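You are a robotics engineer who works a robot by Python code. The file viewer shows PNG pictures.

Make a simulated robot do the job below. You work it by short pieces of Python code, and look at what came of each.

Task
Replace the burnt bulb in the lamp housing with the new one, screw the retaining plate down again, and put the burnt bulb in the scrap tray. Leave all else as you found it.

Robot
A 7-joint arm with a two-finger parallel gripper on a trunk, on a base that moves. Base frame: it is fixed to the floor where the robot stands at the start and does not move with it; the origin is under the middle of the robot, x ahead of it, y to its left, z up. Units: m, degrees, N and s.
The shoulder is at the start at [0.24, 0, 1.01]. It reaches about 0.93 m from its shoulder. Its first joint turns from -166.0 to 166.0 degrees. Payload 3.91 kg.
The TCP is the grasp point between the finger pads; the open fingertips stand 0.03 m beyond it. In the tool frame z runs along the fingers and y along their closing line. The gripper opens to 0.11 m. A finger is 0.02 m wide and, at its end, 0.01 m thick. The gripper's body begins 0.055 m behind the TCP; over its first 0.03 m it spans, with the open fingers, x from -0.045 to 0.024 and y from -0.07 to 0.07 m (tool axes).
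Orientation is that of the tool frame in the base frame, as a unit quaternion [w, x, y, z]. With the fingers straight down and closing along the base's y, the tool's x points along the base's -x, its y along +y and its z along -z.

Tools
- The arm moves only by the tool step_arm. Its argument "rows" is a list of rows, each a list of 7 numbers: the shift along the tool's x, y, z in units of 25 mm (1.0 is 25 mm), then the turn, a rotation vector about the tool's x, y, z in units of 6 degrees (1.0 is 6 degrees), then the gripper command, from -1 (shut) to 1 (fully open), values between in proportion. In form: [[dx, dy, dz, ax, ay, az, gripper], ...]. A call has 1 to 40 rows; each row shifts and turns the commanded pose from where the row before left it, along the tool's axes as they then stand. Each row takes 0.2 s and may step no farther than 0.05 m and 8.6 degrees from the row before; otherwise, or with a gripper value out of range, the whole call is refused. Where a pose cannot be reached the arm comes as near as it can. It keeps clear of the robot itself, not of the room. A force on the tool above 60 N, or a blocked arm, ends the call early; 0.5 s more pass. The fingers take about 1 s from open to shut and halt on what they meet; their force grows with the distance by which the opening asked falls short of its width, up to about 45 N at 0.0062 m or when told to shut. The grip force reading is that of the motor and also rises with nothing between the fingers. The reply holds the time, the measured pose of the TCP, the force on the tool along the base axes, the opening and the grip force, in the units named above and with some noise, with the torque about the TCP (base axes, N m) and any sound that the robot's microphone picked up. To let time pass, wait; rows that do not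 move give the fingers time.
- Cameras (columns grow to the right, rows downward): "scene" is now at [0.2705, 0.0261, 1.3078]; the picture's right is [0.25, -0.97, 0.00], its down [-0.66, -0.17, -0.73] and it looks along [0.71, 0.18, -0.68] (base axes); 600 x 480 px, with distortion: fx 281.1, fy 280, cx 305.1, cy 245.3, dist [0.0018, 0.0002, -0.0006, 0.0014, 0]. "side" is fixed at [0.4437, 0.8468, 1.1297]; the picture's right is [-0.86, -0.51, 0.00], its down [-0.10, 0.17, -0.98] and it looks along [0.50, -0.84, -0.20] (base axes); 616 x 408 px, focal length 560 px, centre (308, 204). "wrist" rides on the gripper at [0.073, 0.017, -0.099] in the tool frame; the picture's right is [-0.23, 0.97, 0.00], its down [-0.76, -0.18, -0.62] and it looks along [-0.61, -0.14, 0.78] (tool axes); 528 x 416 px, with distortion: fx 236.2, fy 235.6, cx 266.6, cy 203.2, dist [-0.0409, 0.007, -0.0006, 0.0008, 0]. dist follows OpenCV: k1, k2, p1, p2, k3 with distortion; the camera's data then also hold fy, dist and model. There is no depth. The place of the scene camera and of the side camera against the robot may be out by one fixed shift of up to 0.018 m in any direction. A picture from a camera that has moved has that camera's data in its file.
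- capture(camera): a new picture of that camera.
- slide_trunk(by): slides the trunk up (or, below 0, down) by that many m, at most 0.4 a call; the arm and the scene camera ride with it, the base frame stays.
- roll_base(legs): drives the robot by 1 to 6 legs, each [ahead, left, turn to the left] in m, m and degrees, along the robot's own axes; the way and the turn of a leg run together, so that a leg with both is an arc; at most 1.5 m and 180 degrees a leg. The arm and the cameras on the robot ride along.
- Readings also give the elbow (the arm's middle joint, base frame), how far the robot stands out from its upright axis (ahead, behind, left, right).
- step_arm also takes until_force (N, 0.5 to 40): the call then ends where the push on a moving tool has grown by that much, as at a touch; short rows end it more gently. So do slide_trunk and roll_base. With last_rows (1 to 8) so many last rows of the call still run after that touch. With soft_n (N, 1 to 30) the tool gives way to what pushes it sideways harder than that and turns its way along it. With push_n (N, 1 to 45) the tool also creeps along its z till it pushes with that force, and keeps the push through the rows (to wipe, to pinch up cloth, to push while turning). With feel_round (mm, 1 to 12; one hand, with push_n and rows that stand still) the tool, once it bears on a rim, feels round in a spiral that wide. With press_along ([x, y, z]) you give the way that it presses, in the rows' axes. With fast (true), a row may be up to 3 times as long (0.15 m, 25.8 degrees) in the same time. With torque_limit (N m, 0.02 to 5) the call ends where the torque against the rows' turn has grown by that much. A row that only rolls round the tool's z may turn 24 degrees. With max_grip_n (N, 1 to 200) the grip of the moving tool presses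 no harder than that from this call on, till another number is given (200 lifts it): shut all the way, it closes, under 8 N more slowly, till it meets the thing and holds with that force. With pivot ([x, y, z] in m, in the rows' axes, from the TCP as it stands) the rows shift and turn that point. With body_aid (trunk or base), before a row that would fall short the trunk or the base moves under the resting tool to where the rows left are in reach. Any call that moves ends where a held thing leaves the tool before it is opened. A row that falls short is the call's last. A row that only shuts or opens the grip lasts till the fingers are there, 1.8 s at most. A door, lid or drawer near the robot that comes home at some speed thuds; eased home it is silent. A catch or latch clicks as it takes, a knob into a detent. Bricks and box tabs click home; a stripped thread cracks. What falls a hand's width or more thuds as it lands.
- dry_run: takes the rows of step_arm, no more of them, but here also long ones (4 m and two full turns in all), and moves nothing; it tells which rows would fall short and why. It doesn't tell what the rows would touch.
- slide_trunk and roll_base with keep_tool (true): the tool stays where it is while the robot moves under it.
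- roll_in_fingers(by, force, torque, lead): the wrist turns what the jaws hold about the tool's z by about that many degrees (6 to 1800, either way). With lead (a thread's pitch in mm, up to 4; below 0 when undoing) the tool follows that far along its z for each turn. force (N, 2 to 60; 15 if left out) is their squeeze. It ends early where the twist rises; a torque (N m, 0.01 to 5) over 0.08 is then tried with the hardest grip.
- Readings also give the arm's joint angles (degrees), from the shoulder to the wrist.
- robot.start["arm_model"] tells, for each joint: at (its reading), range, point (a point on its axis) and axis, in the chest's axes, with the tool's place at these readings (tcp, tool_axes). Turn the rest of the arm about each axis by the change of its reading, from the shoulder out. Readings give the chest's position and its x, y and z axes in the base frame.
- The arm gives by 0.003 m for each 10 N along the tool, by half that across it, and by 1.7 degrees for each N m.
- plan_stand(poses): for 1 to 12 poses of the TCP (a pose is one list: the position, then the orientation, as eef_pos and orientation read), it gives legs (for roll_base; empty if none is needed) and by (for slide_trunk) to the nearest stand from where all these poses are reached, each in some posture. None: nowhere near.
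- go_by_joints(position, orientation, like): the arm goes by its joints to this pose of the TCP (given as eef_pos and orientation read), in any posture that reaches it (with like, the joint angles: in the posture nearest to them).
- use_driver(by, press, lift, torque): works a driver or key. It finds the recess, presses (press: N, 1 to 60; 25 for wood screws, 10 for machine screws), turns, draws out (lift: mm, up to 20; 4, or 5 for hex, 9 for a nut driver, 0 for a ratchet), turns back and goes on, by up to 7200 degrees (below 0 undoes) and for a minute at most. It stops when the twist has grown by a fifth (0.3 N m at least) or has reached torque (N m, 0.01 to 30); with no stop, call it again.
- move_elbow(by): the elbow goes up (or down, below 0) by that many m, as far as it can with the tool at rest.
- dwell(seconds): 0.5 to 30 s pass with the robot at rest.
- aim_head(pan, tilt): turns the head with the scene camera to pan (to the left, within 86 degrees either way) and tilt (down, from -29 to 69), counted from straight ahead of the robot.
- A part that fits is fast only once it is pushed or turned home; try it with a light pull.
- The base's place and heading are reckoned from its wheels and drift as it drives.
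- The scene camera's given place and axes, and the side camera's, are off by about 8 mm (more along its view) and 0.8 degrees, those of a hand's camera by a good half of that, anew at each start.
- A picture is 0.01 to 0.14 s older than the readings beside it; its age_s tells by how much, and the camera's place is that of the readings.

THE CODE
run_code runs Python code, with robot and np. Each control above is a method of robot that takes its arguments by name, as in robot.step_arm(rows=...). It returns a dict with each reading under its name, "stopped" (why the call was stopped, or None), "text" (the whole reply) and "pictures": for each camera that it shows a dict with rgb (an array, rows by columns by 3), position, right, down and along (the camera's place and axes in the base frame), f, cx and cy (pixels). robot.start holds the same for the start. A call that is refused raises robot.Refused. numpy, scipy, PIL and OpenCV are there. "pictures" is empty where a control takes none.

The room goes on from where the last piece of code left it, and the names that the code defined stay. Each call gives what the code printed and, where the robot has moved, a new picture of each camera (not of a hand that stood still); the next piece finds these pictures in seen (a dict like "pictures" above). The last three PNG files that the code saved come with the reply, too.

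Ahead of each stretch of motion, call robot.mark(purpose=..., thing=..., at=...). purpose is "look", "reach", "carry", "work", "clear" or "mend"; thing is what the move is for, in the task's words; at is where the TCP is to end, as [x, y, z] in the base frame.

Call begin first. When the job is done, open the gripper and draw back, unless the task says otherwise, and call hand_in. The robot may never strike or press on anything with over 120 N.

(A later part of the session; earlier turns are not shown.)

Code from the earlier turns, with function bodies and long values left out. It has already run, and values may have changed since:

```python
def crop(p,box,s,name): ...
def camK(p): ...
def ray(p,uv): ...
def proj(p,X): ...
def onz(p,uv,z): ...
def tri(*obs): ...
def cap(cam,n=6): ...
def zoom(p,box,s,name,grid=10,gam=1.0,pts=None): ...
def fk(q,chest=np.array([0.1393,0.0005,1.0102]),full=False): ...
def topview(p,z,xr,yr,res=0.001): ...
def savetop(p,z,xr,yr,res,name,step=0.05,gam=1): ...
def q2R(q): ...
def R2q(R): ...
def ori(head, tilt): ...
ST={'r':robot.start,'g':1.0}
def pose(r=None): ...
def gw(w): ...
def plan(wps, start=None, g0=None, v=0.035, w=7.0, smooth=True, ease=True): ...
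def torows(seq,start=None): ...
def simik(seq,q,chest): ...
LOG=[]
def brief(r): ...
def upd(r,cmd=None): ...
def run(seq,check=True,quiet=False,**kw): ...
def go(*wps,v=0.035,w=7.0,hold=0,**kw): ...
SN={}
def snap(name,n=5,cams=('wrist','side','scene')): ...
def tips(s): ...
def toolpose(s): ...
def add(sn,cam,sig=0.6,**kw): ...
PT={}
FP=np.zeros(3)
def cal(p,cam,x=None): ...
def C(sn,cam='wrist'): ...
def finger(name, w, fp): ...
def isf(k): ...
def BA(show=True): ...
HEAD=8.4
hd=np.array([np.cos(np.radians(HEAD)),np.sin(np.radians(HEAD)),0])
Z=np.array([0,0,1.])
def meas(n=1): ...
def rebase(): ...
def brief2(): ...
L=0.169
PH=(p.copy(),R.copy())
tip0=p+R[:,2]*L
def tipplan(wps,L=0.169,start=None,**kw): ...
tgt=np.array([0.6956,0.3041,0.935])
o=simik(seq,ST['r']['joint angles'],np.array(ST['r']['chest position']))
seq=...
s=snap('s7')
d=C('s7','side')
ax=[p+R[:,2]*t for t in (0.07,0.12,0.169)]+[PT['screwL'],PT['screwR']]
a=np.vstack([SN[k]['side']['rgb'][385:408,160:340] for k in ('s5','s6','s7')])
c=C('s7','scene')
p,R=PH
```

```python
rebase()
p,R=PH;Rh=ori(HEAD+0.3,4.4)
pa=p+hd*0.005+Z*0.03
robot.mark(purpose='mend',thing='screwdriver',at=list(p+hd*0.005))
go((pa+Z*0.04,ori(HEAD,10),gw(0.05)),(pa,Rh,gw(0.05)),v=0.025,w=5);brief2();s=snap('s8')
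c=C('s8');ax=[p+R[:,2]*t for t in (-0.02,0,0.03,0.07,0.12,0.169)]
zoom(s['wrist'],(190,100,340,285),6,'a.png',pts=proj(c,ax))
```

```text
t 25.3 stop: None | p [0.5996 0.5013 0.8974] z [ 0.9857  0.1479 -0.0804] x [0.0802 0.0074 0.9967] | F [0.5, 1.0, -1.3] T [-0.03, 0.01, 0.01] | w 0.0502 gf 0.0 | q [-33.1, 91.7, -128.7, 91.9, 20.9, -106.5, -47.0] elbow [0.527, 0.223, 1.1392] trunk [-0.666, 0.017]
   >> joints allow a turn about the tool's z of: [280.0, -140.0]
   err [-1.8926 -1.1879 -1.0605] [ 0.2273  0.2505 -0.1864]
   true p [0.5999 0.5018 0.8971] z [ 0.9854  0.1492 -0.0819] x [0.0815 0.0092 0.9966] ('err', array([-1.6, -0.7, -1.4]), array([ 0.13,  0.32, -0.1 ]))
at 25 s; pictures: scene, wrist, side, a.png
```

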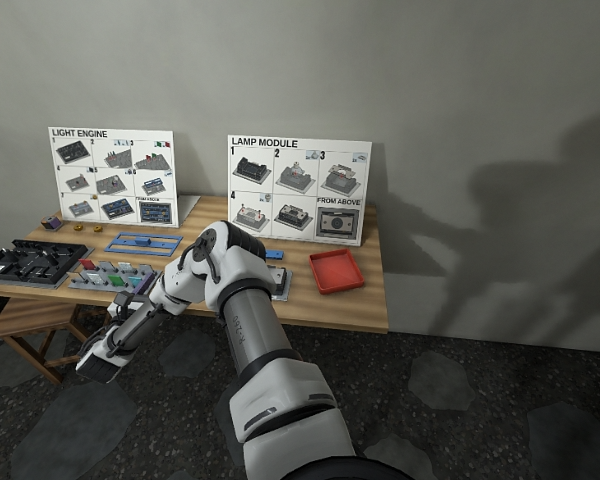

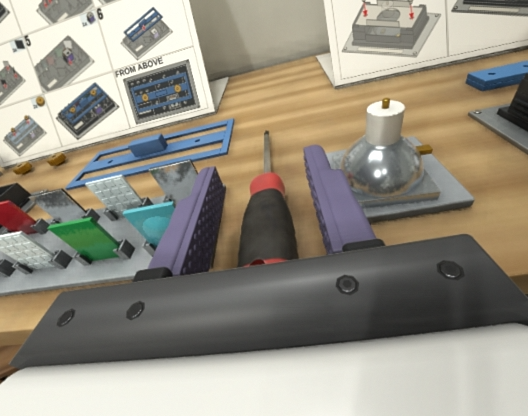

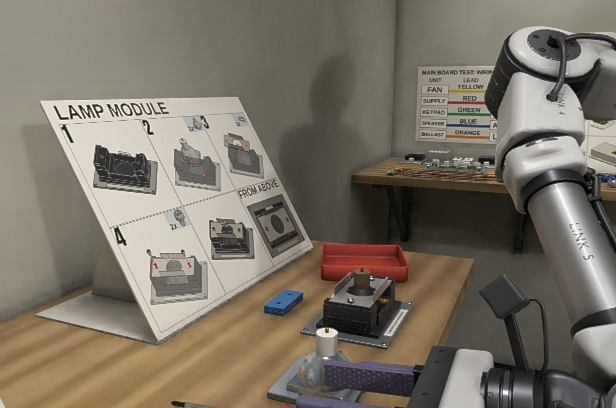

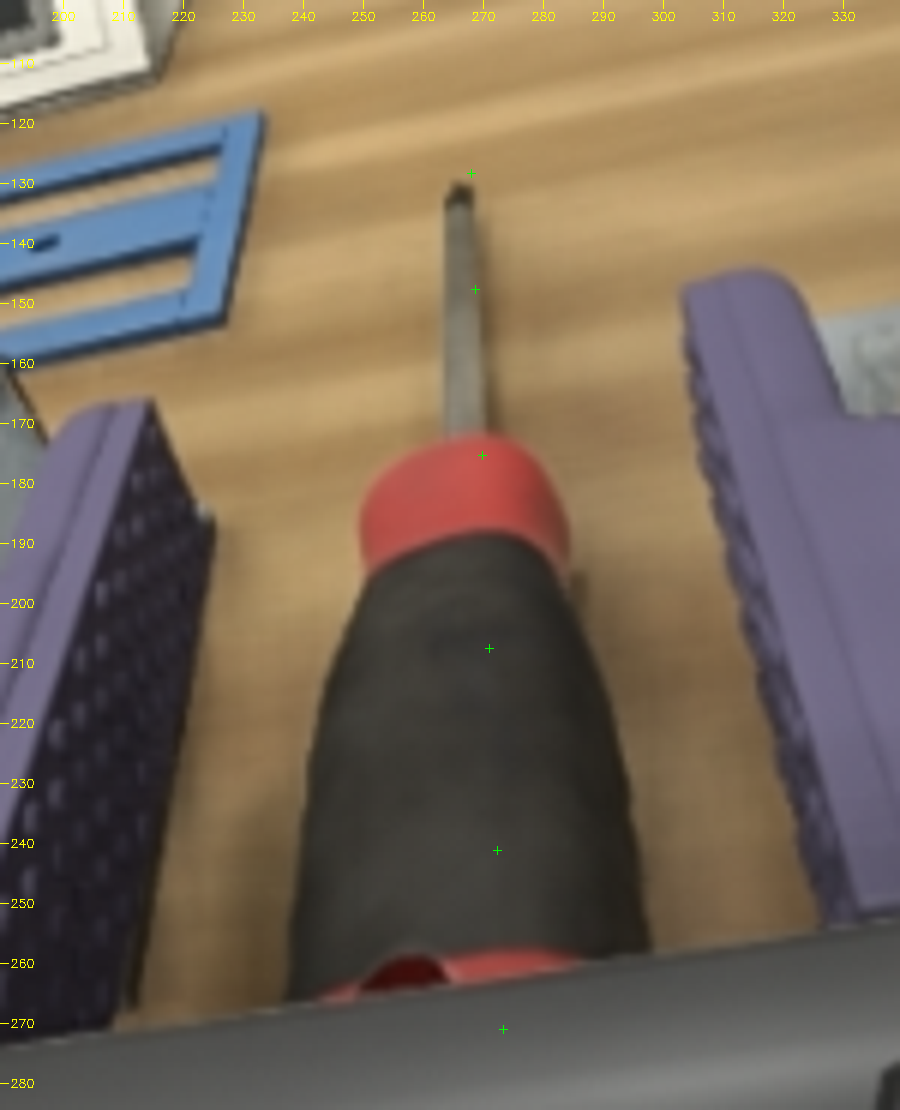

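```python
lf=np.cross(Z,hd);rebase()
pn=PH[0]+hd*0.005+lf*0.0022;pn[2]=0.8677;Rh=ori(8.7,4.5)
robot.mark(purpose='mend',thing='screwdriver',at=list(pn))
go((pn,Rh,None),v=0.012);brief2()
go((None,None,-1),hold=2);brief2();snap('s9');PH=meas()
robot.mark(purpose='carry',thing='screwdriver',at=[0.6956,0.3041,1.1])
go((pn+Z*0.02,None,None),v=0.005);brief2();s=snap('s10')
a=np.hstack([SN[k]['wrist']['rgb'][95:275,205:320] for k in ('s9','s10')]);zoom(a,(0,0,230,180),6,'a.png')
```

```text
t 26.5 stop: None | p [0.601  0.5057 0.8673] z [ 0.9851  0.1503 -0.0839] x [0.0824 0.0162 0.9965] | F [0.3, 1.5, 0.2] T [0.0, 0.03, 0.01] | w 0.0502 gf 0.0 | q [-34.5, 88.1, -130.1, 87.7, 19.3, -105.3, -46.4] elbow [0.5205, 0.2252, 1.1157] trunk [-0.666, 0.017]
   >> joints allow a turn about the tool's z of: [270.0, -140.0]
   err [-0.1712  1.0357 -0.4   ] [-0.2481  0.2767 -0.0066]
   true p [0.6024 0.5058 0.8669] z [ 0.9854  0.1496 -0.0809] x [0.0791 0.0178 0.9967] ('err', array([ 1.3,  1.1, -0.8]), array([-0.34,  0.09, -0.04]))
t 27.9 stop: None | p [0.601  0.5057 0.8674] z [ 0.9857  0.1476 -0.0811] x [0.0796 0.0159 0.9967] | F [-0.2, 0.5, 0.2] T [0.01, 0.0, 0.04] | w 0.0326 gf 44.8 | q [-34.5, 88.1, -130.1, 87.7, 19.3, -105.3, -46.4] elbow [0.5205, 0.2252, 1.1157] trunk [-0.666, 0.017]
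   >> mean force: [-0.02, 0.17, 0.5]
   >> joints allow a turn about the tool's z of: [270.0, -140.0]
   err [-0.1712  1.0357 -0.3   ] [-0.2422  0.1148 -0.1676]
   true p [0.6023 0.5058 0.8671] z [ 0.9854  0.1502 -0.0805] x [0.0787 0.0176 0.9967] ('err', array([ 1.2,  1.1, -0.6]), array([-0.33,  0.07, -0.01]))
t 29.6 stop: None | p [0.6024 0.505  0.8886] z [ 0.9861  0.149  -0.0739] x [0.0726 0.014  0.9973] | F [-0.2, 0.0, -1.1] T [-0.01, 0.02, -0.02] | w 0.0326 gf 45.1 | q [-33.9, 92.4, -129.6, 91.3, 22.0, -106.1, -46.7] elbow [0.5247, 0.2245, 1.1327] trunk [-0.666, 0.017]
   >> joints allow a turn about the tool's z of: [270.0, -140.0]
   err [1.2288 0.3357 0.9   ] [-0.1272 -0.2855 -0.0949]
   true p [0.6016 0.5043 0.8891] z [ 0.986   0.1471 -0.0783] x [0.0769 0.0157 0.9969] ('err', array([ 0.4, -0.3,  1.4]), array([-0.24, -0.04, -0.19]))
at 30 s; pictures: scene, wrist, side, a.png
```

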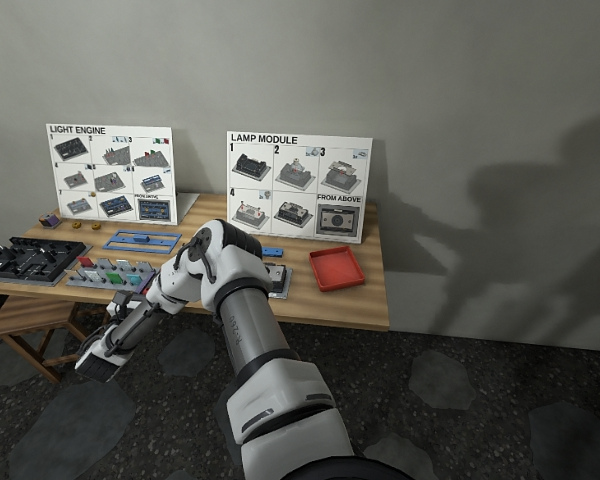

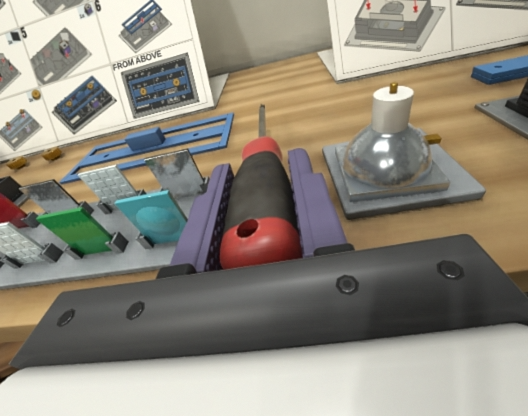

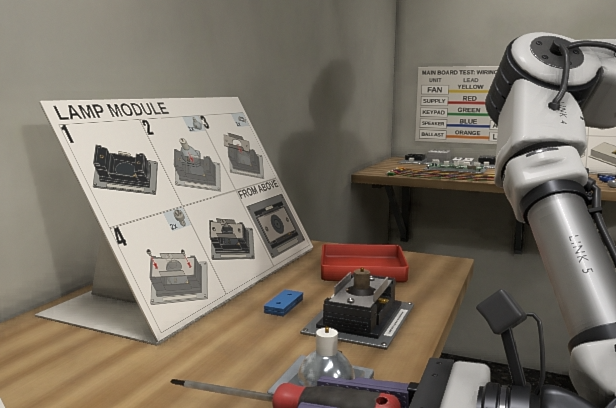

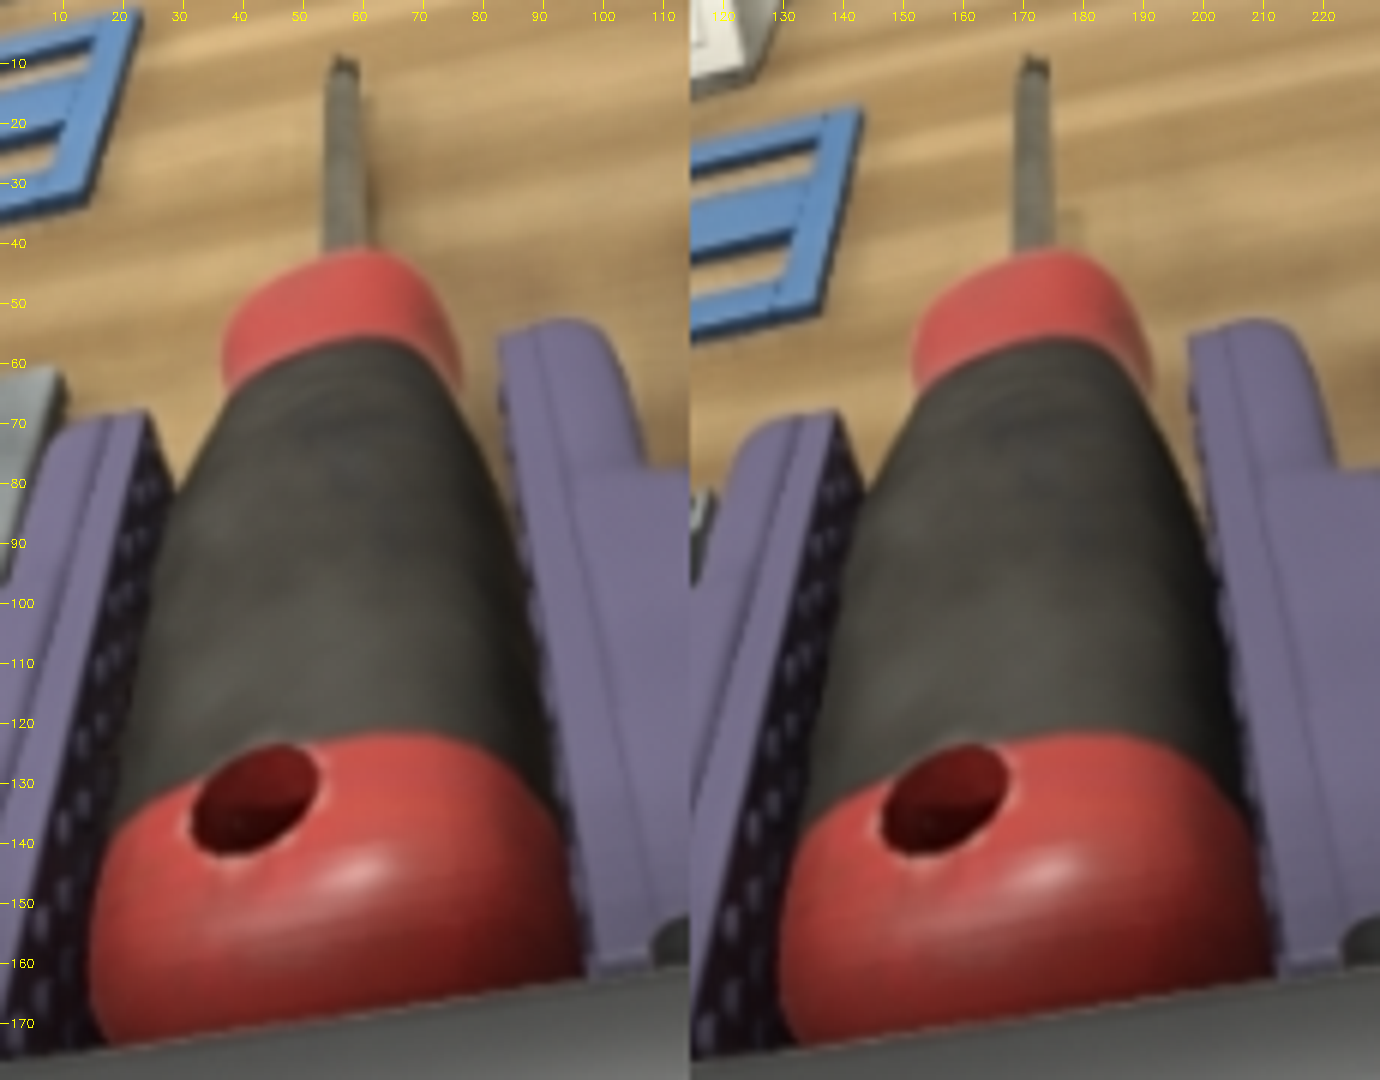

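```python
L=0.164;p,R=rebase();tip0=p+R[:,2]*L
seq=tipplan([(tip0+Z*0.015,ori(HEAD,12),None),(np.array([0.755,0.52,0.915]),ori(HEAD,45),None),(np.array([0.74,0.44,0.955]),ori(HEAD-10,72),None),(tgt+Z*0.012,ori(-45,90),None),(tgt,ori(-50,90),None)],L=L,v=0.018,w=5)
robot.mark(purpose='carry',thing='screwdriver',at=list(seq[-1][0]))
print(len(seq))
run(seq);brief2();s=snap('s11')
p,R=toolpose(s);c=C('s11');d=C('s11','side')
ax=[p+R[:,2]*t for t in (0.07,0.12,L)]+[PT['screwL'],PT['screwR']]
zoom(s['wrist'],(200,0,370,150),7,'a.png',pts=proj(c,ax))
zoom(s['side'],(310,150,400,320),6,'b.png',pts=proj(d,ax))
```

```text
26
t 35.1 stop: None | p [0.6981 0.3046 1.0955] z [ 0.0027  0.001  -1.    ] x [ 0.6441 -0.7649  0.001 ] | F [-0.6, 0.2, -1.0] T [0.03, 0.01, 0.02] | w 0.0326 gf 45.3 | q [11.1, 100.9, -79.1, 87.6, 100.5, -101.1, -51.6] elbow [0.5898, -0.0357, 1.2242] trunk [-0.664, 0.018]
   >> joints allow a turn about the tool's z of: [230.0, -120.0]
   err [ 2.5  0.5 -3.5] [ 0.0554 -0.1522  0.0977]
   true p [0.6958 0.3035 1.0966] z [ 0.0005  0.0006 -1.    ] x [ 0.6449 -0.7643 -0.0001] ('err', array([ 0.2, -0.6, -2.4]), array([ 0.04, -0.03,  0.16]))
at 35 s; pictures: scene, wrist, side, a.png, b.png
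```

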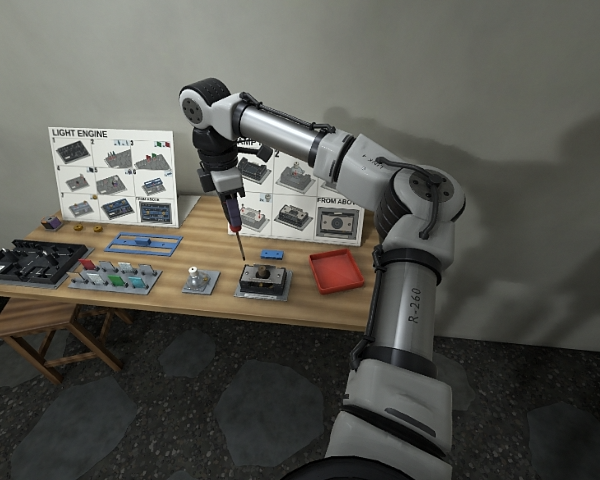

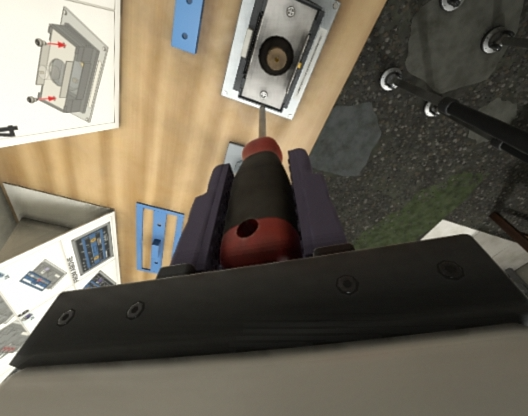

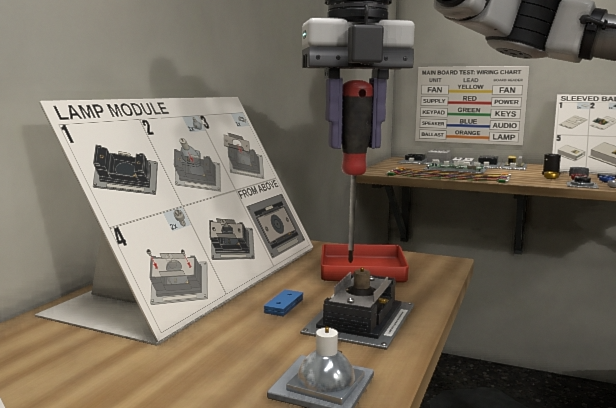

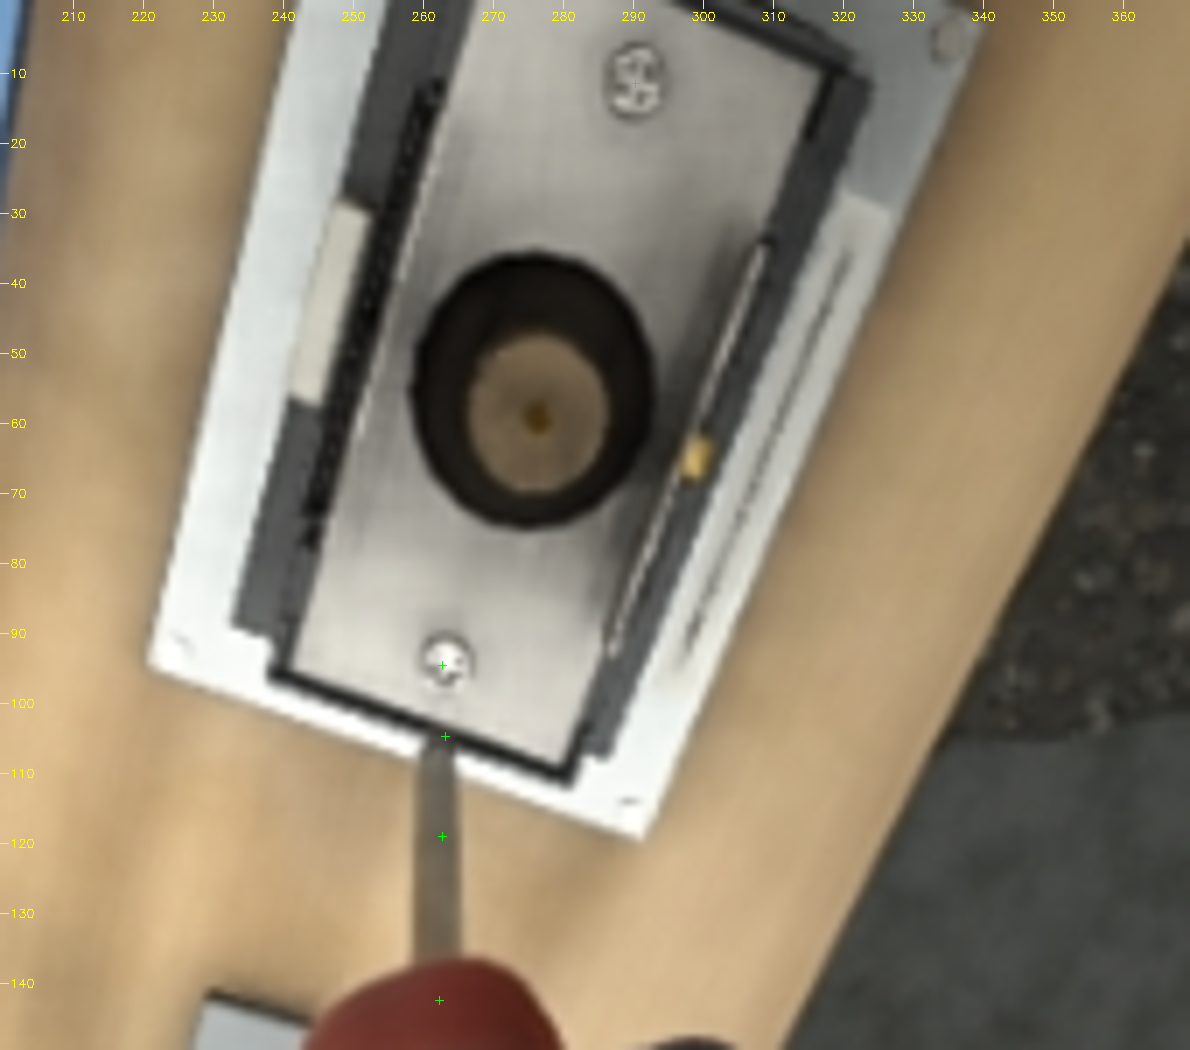

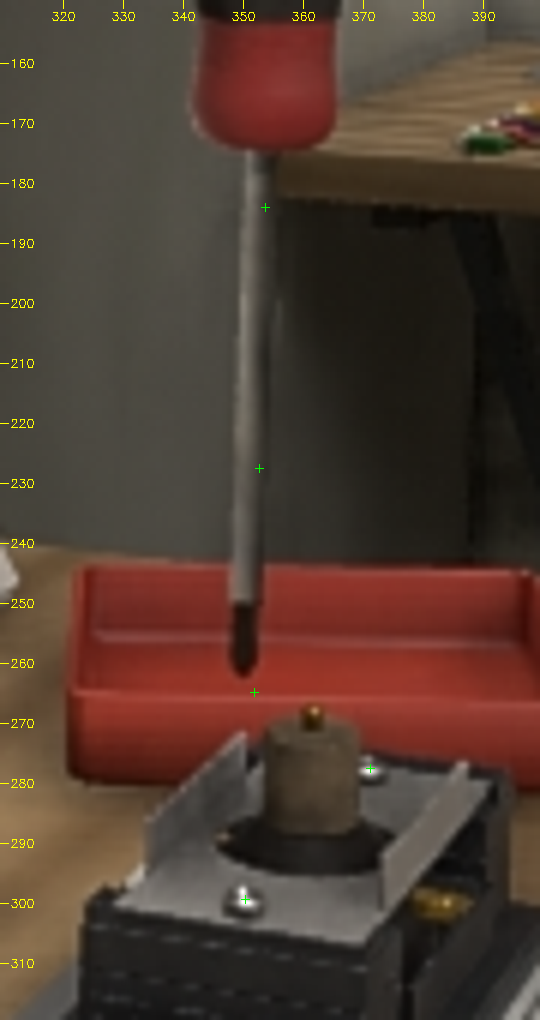

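```python
add('s11','wrist',screwL=(263.2,94.4),screwR=(290,11.2),oldpin=(276.3,59.2),baseBL=(220.3,94.5),baseFL=(291.3,119.7),sig=0.4)
BA()
s=SN['s11'];p,R=toolpose(s);c=C('s11');d=C('s11','side')
zoom(s['side'],(320,60,400,180),9,'a.png',gam=0.7,pts=proj(d,[p+R@finger(k,s['width'],FP) for k in ('fPP','fPM','fMP','fMM')]))
zoom(s['wrist'],(160,0,260,70),10,'b.png',pts=proj(c,[PT['holeL'],PT['holeR']]))
zoom(s['side'],(335,235,380,310),14,'c.png')
T,e=tri((c,(262.1,104.2)),(d,(350,262.3)));print(T,e,R.T@(T-p))
T,e=tri((C('s10'),(261.6,104.0)),(C('s10','side'),(170.8,381.5)));p2,R2=toolpose(SN['s10']);print(T,e,R2.T@(T-p2))
```

```text
wrist [ 2.1093 -2.3991  6.5364] [ 0.1087 -0.4723  0.0144] sd [0.2 0.4 0.5]
side [  8.6227   2.602  -19.5143] [ 0.3255 -0.1299  0.3425] sd [1.5 1.8 1.2]
scene [-2.693   3.1078 -1.5148] [ 0.7419  0.3806 -0.5591] sd [3.4 3.8 3.4]
fp [-0.5133  0.9496 -0.4569]
baseBL [0.7437 0.3384 0.853 ] [0.5 0.5 0.5]
baseFL [0.6415 0.3239 0.8541] [0.5 0.5 0.7]
baseFR [0.6612 0.1863 0.8535] [1.1 1.1 1.1]
cardL [0.8627 0.447  0.8533] [0.6 0.5 0.7]
cardTL [1.0136 0.4607 1.1151] [2.3 1.7 1. ]
cardTR [1.055  0.0444 1.1148] [2.9 2.7 1.9]
drvhole [0.8048 0.5358 0.8818] [0.4 0.4 0.8]
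drvtip [0.9958 0.5426 0.8554] [1.5 0.9 1.2]
gasFR [0.7316 0.5711 0.8528] [1.  0.8 0.9]
holeL [0.804  0.294  0.8613] [1.3 1.  0.7]
holeR [0.8085 0.2605 0.861 ] [1.4 1.6 1.2]
kitFR [0.5911 0.5461 0.8521] [0.9 1.2 1.8]
newpin [0.6574 0.4334 0.9151] [0.3 0.4 0.3]
oldpin [0.7023 0.262  0.9164] [0.5 0.4 0.9]
padBL [0.6977 0.4725 0.8567] [0.5 0.4 0.5]
padBR [0.7085 0.3947 0.8574] [0.6 0.5 0.7]
padFL [0.6199 0.4618 0.8565] [0.4 0.3 1.1]
padFR [0.6308 0.3838 0.857 ] [0.4 0.4 0.5]
screwL [0.6962 0.3037 0.8907] [0.5 0.5 0.8]
screwR [0.7079 0.221  0.8907] [0.5 0.5 1. ]
rms 0.5083333581824615 [('s0', 'wrist', 'padFR', array([-0.1,  1.3])), ('s4', 'wrist', 'padFR', array([-1.2,  0.5]))]
[0.6978 0.3031 0.9353] [0.0005, 0.0005] [ 0.0016 -0.0012  0.1614]
[0.761  0.5298 0.877 ] [0.0011, 0.0011] [ 0.0006 -0.0016  0.1619]
at 35 s; pictures: a.png, b.png, c.png
```

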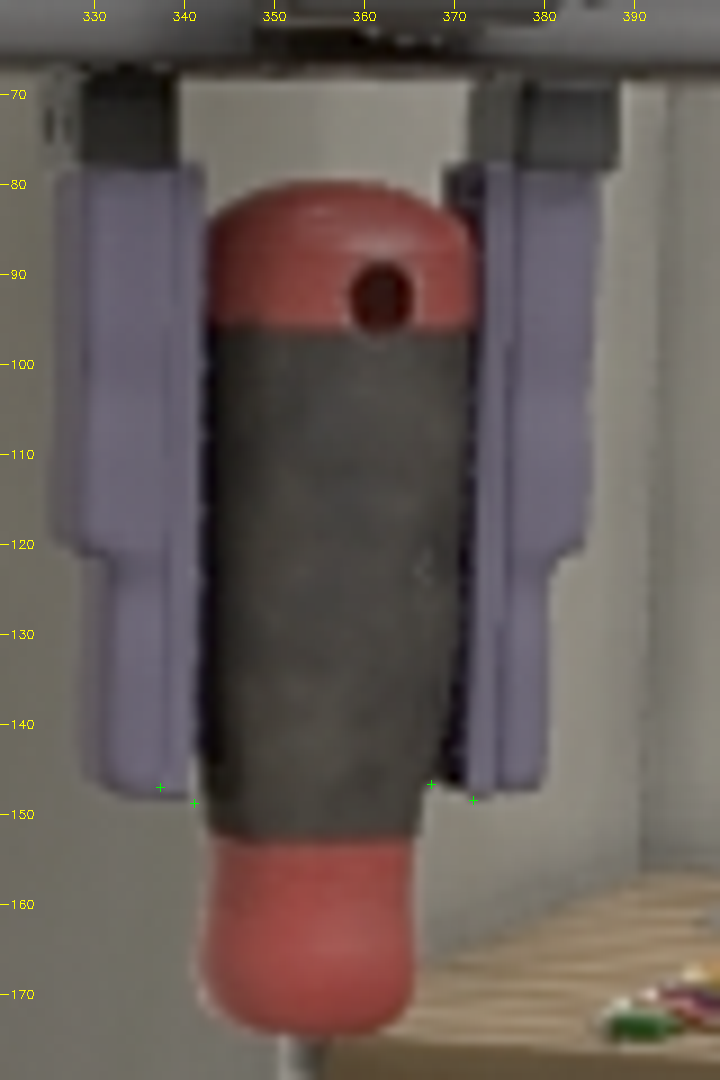

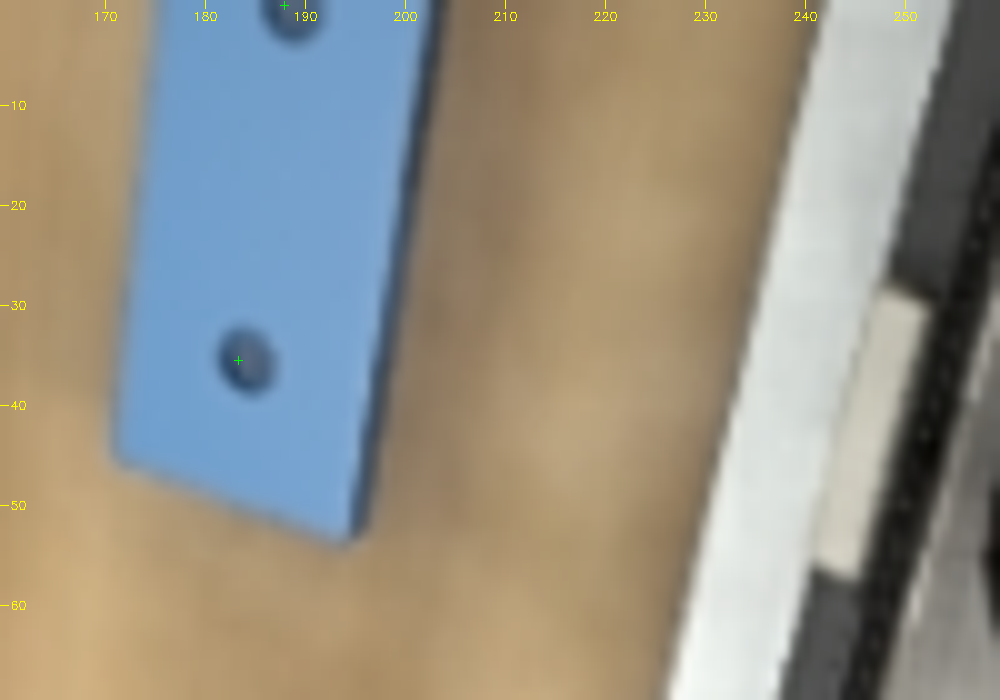

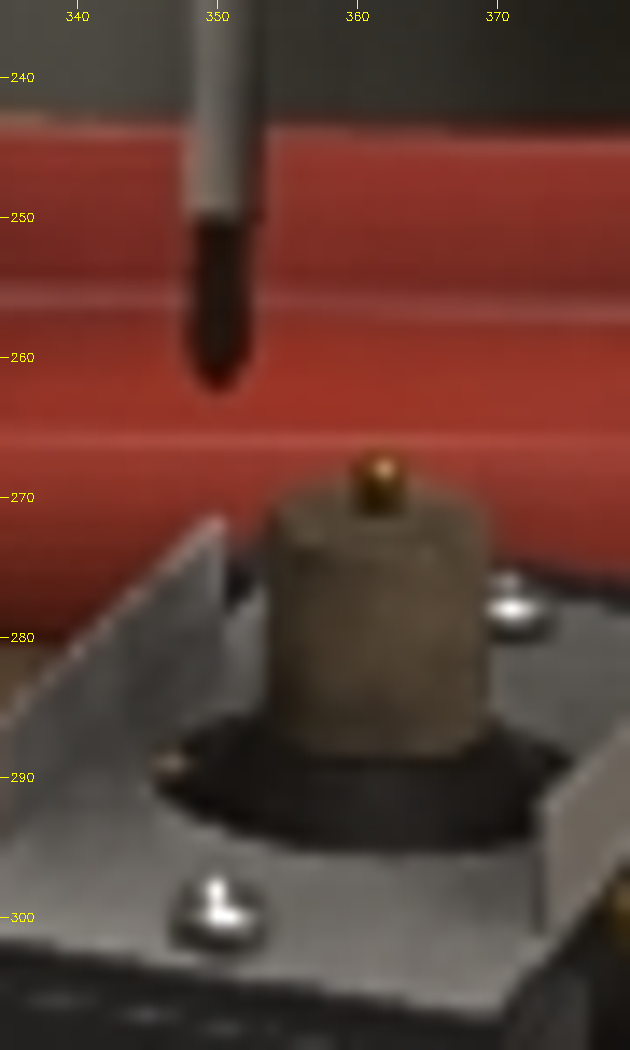

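```python
add('s11','wrist',holeL=(184.1,35.6),holeR=(188.9,0.3),sig=0.4);BA(False)
TIP=np.array([0.0012,-0.0013,0.1615]);Rv=ori(-50,90)
def tcp_for(t,R,off=None): return np.array(t)-R@(TIP if off is None else off)
rebase();t=PT['screwL'].copy();t[2]=0.898
robot.mark(purpose='reach',thing='left screw',at=list(tcp_for(t,Rv)))
go((tcp_for(t,Rv),Rv,None),v=0.012);brief2();s=snap('s12')
p,R=toolpose(s);c=C('s12');d=C('s12','side');ax=[p+R@TIP,PT['screwL']];print(ax)
zoom(s['wrist'],(230,70,300,135),14,'a.png',pts=proj(c,ax))
zoom(s['side'],(325,265,385,315),16,'b.png',pts=proj(d,ax))
```

```text
t 36.4 stop: None | p [0.6947 0.3068 1.0609] z [ 0.0008  0.0018 -1.    ] x [ 0.6441 -0.7649 -0.0008] | F [-0.6, -0.5, -0.4] T [0.03, -0.01, -0.01] | w 0.0326 gf 44.6 | q [11.5, 98.4, -81.6, 89.7, 98.3, -98.2, -50.8] elbow [0.5898, -0.0415, 1.2074] trunk [-0.664, 0.018]
   >> joints allow a turn about the tool's z of: [230.0, -120.0]
   err [0.2825 3.0448 1.4   ] [ 0.1038 -0.0484  0.0977]
   true p [0.6947 0.306  1.06  ] z [ 0.0002  0.0012 -1.    ] x [ 0.6472 -0.7623 -0.0008] ('err', array([0.3, 2.2, 0.5]), array([ 0.07, -0.01,  0.33]))
[array([0.6965, 0.3061, 0.8985]), array([0.6962, 0.3037, 0.8907])]
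at 36 s; pictures: scene, wrist, side, a.png, b.png
```

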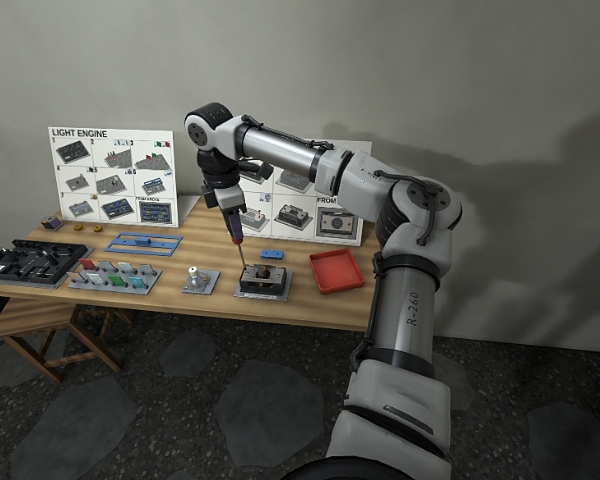

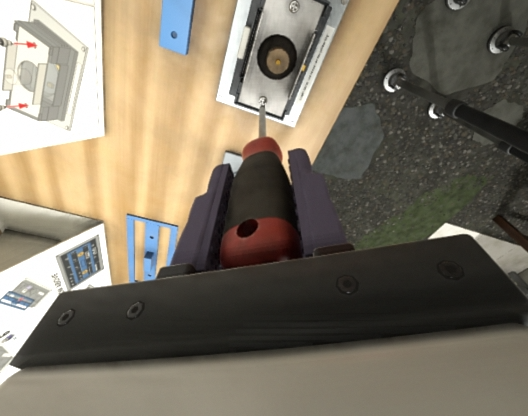

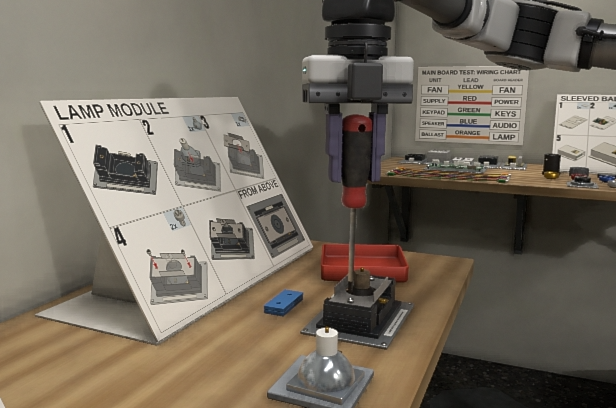

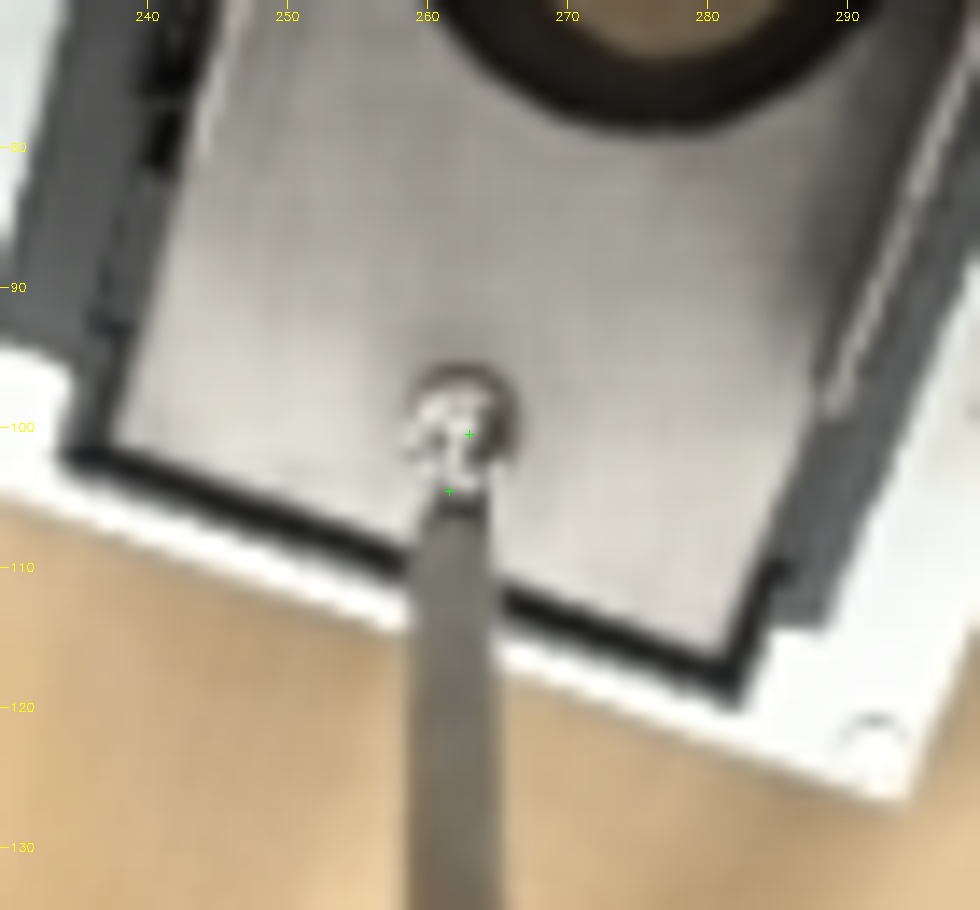

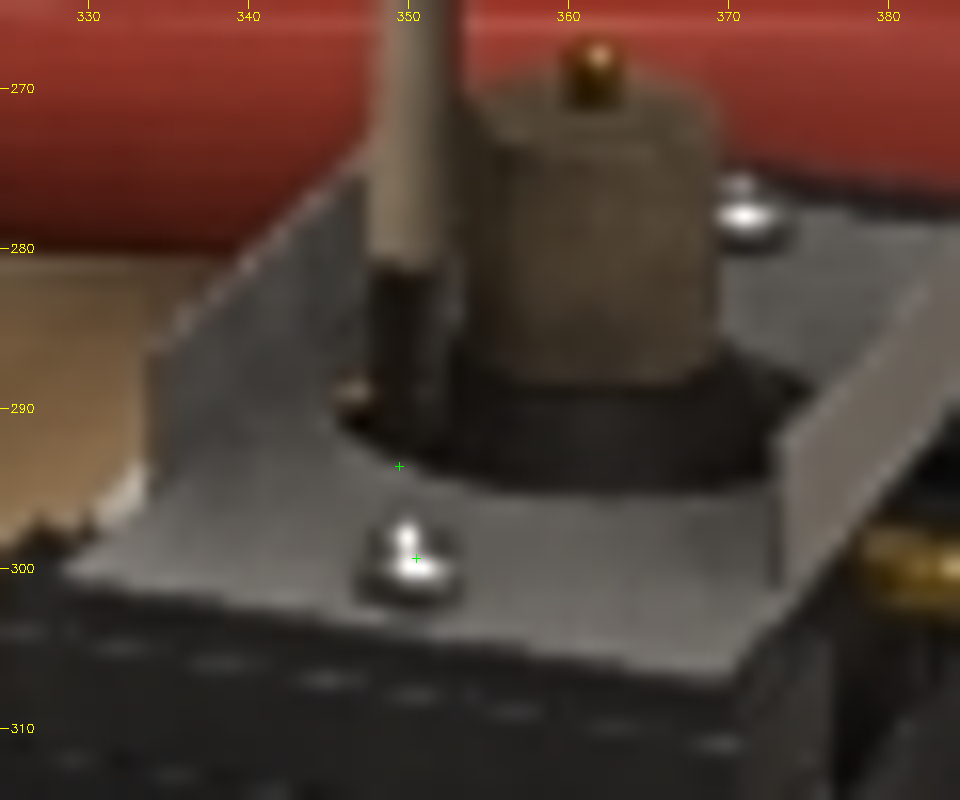

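```python
p,R=rebase()
go((p+np.array([0.0006,-0.0026,-0.0005]),Rv,None),hold=1);brief2()
p,R=meas();print('tip',p+R@TIP)
e=(p+R@TIP-PT['screwL'])[:2]
if np.linalg.norm(e)<0.0016:
    robot.mark(purpose='work',thing='left screw',at=list(p))
    r=upd(robot.use_driver(by=-1080,press=10,lift=4));brief(r);brief2();s=snap('s13')
    p,R=toolpose(s);c=C('s13');d=C('s13','side');ax=[p+R@TIP,PT['screwL']];print(ax)
    zoom(s['wrist'],(230,70,300,135),14,'a.png',pts=proj(c,ax))
    zoom(s['side'],(325,265,385,315),16,'b.png',pts=proj(d,ax))
```

```text
t 36.9 stop: None | p [0.6963 0.3043 1.0605] z [ 0.0027  0.001  -1.    ] x [ 0.6386 -0.7695  0.001 ] | F [0.4, 0.0, 0.1] T [0.01, -0.02, 0.01] | w 0.0326 gf 44.5 | q [11.9, 98.3, -81.6, 90.0, 98.3, -98.3, -50.4] elbow [0.5935, -0.0378, 1.2097] trunk [-0.664, 0.018]
   >> joints allow a turn about the tool's z of: [230.0, -120.0]
   err [0.9694 0.9312 1.027 ] [ 0.0554 -0.1523 -0.3107]
   true p [0.6959 0.3024 1.0598] z [ 0.0009  0.0013 -1.    ] x [ 0.6399 -0.7685 -0.0004] ('err', array([ 0.6, -1. ,  0.3]), array([ 0.07, -0.05, -0.22]))
tip [0.6978 0.3025 0.8983]
at 37 s; pictures: scene, wrist, side
```

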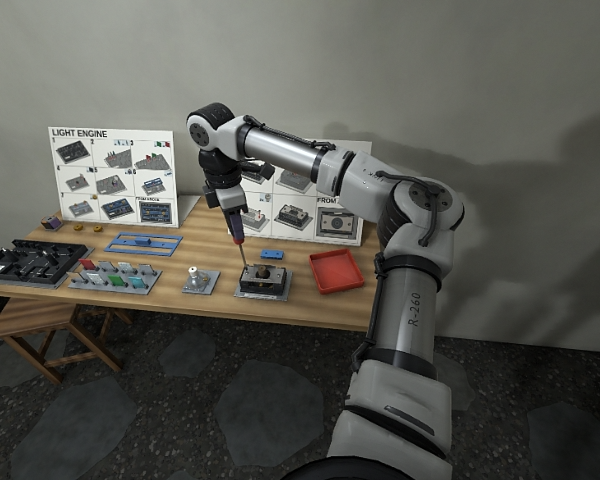

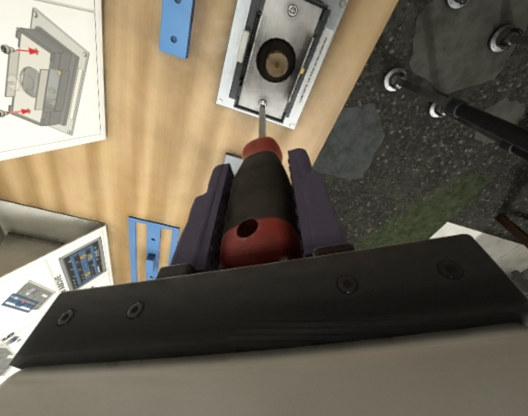

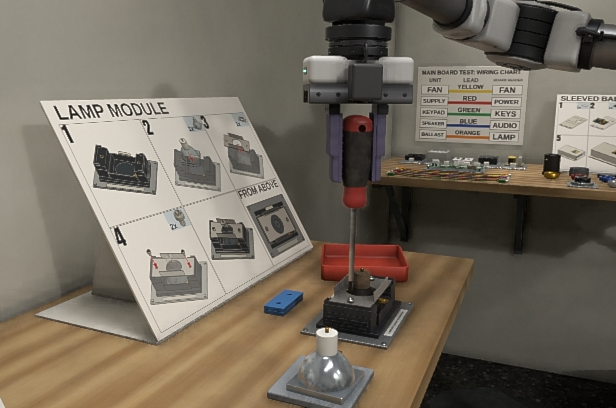

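```python
s=snap('s13')
p,R=toolpose(s);c=C('s13');d=C('s13','side');ax=[p+R@TIP,PT['screwL']];print(ax,proj(c,ax),proj(d,ax))
zoom(s['wrist'],(230,70,300,135),14,'a.png',pts=proj(c,ax))
zoom(s['side'],(325,265,385,315),16,'b.png',pts=proj(d,ax))
for i in range(3): print(robot.capture(camera='wrist')['pictures']['wrist']['position'])
print(seen['wrist']['position'])
```

```text
[array([0.6978, 0.3025, 0.8983]), array([0.6962, 0.3037, 0.8907])] [[261.6261 104.6297]
 [262.6472 104.2571]] [[349.835  292.6539]
 [350.5404 299.4172]]
[0.7295 0.2353 1.1587]
[0.7295 0.2353 1.1587]
[0.7295 0.2353 1.1587]
[0.7295 0.2353 1.1587]
at 37 s; pictures: a.png, b.png
```

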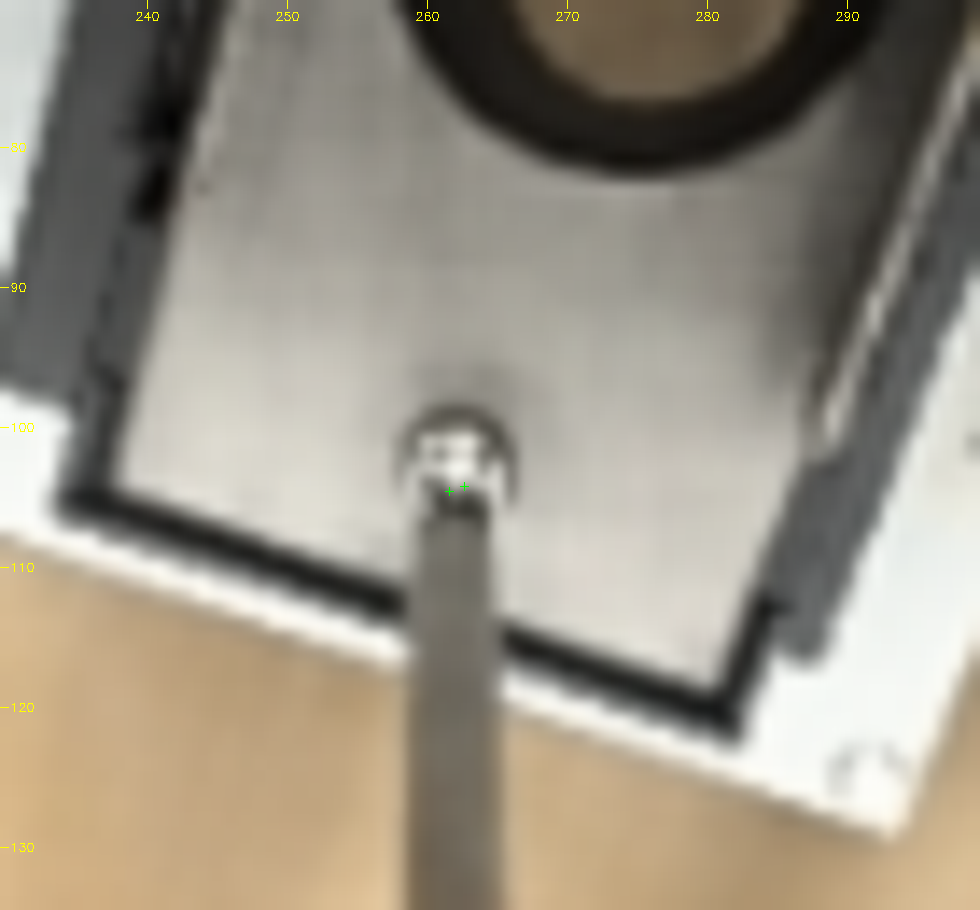

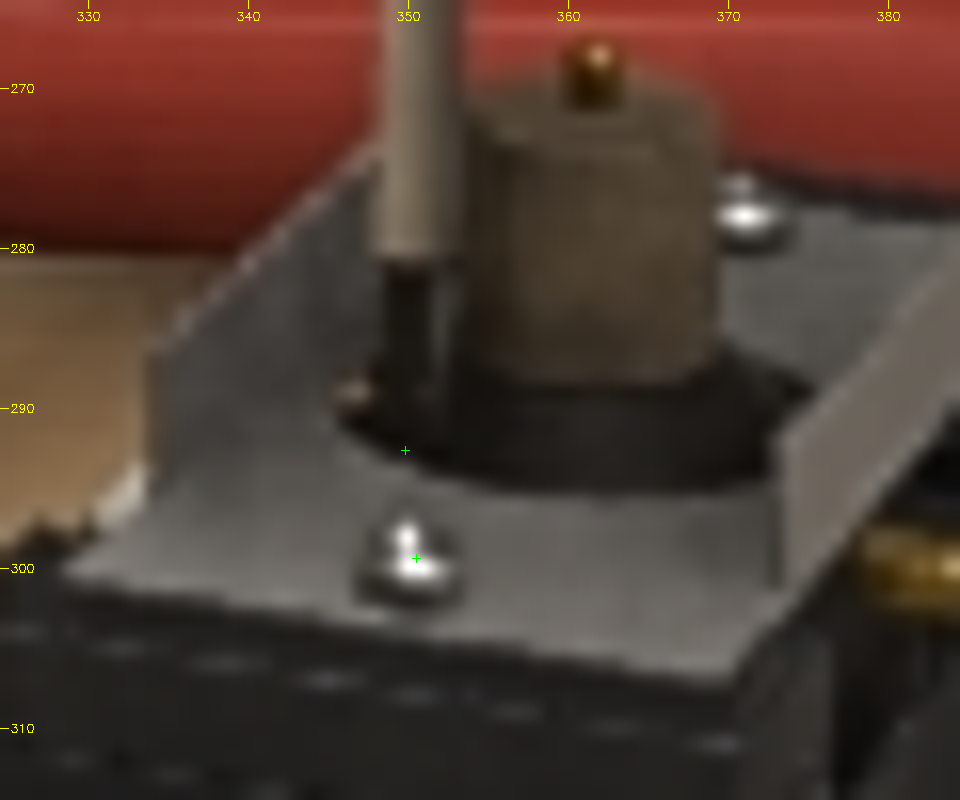

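```python
robot.mark(purpose='work',thing='left screw',at=list(ST['cmd'][0]))
r=upd(robot.use_driver(by=-1080,press=10,lift=4));brief(r);brief2();s=snap('s14')
def show_screw(sn,key='screwL'):
    s=SN[sn];p,R=toolpose(s);c=C(sn);d=C(sn,'side');ax=[p+R@TIP,PT[key]];print(ax)
    zoom(s['wrist'],(230,70,300,135),14,'a.png',pts=proj(c,ax))
    u,v=proj(d,PT[key])[0].round().astype(int)
    zoom(s['side'],(u-25,v-35,u+35,v+15),16,'b.png',pts=proj(d,ax),gam=0.8)
show_screw('s14')
```

```text
t 90.4 stop: None | p [0.6963 0.305  1.055 ] z [-0.004  -0.0075 -1.    ] x [ 0.8283  0.5603 -0.0075] | F [0.6, -0.3, 0.2] T [0.0, 0.01, 0.02] | w 0.0329 gf 44.5 | q [9.7, 88.8, -73.6, 89.8, 88.7, -106.9, -134.4] elbow [0.5996, -0.0272, 1.1613] trunk [-0.671, 0.012]
   >> turned: -171.0
   true p [0.6975 0.3051 1.0565] z [-0.0024 -0.0072 -1.    ] x [ 0.8275  0.5614 -0.006 ] 
[array([0.6974, 0.3057, 0.895 ]), array([0.6962, 0.3037, 0.8907])]
at 90 s; pictures: scene, wrist, side, a.png, b.png
```

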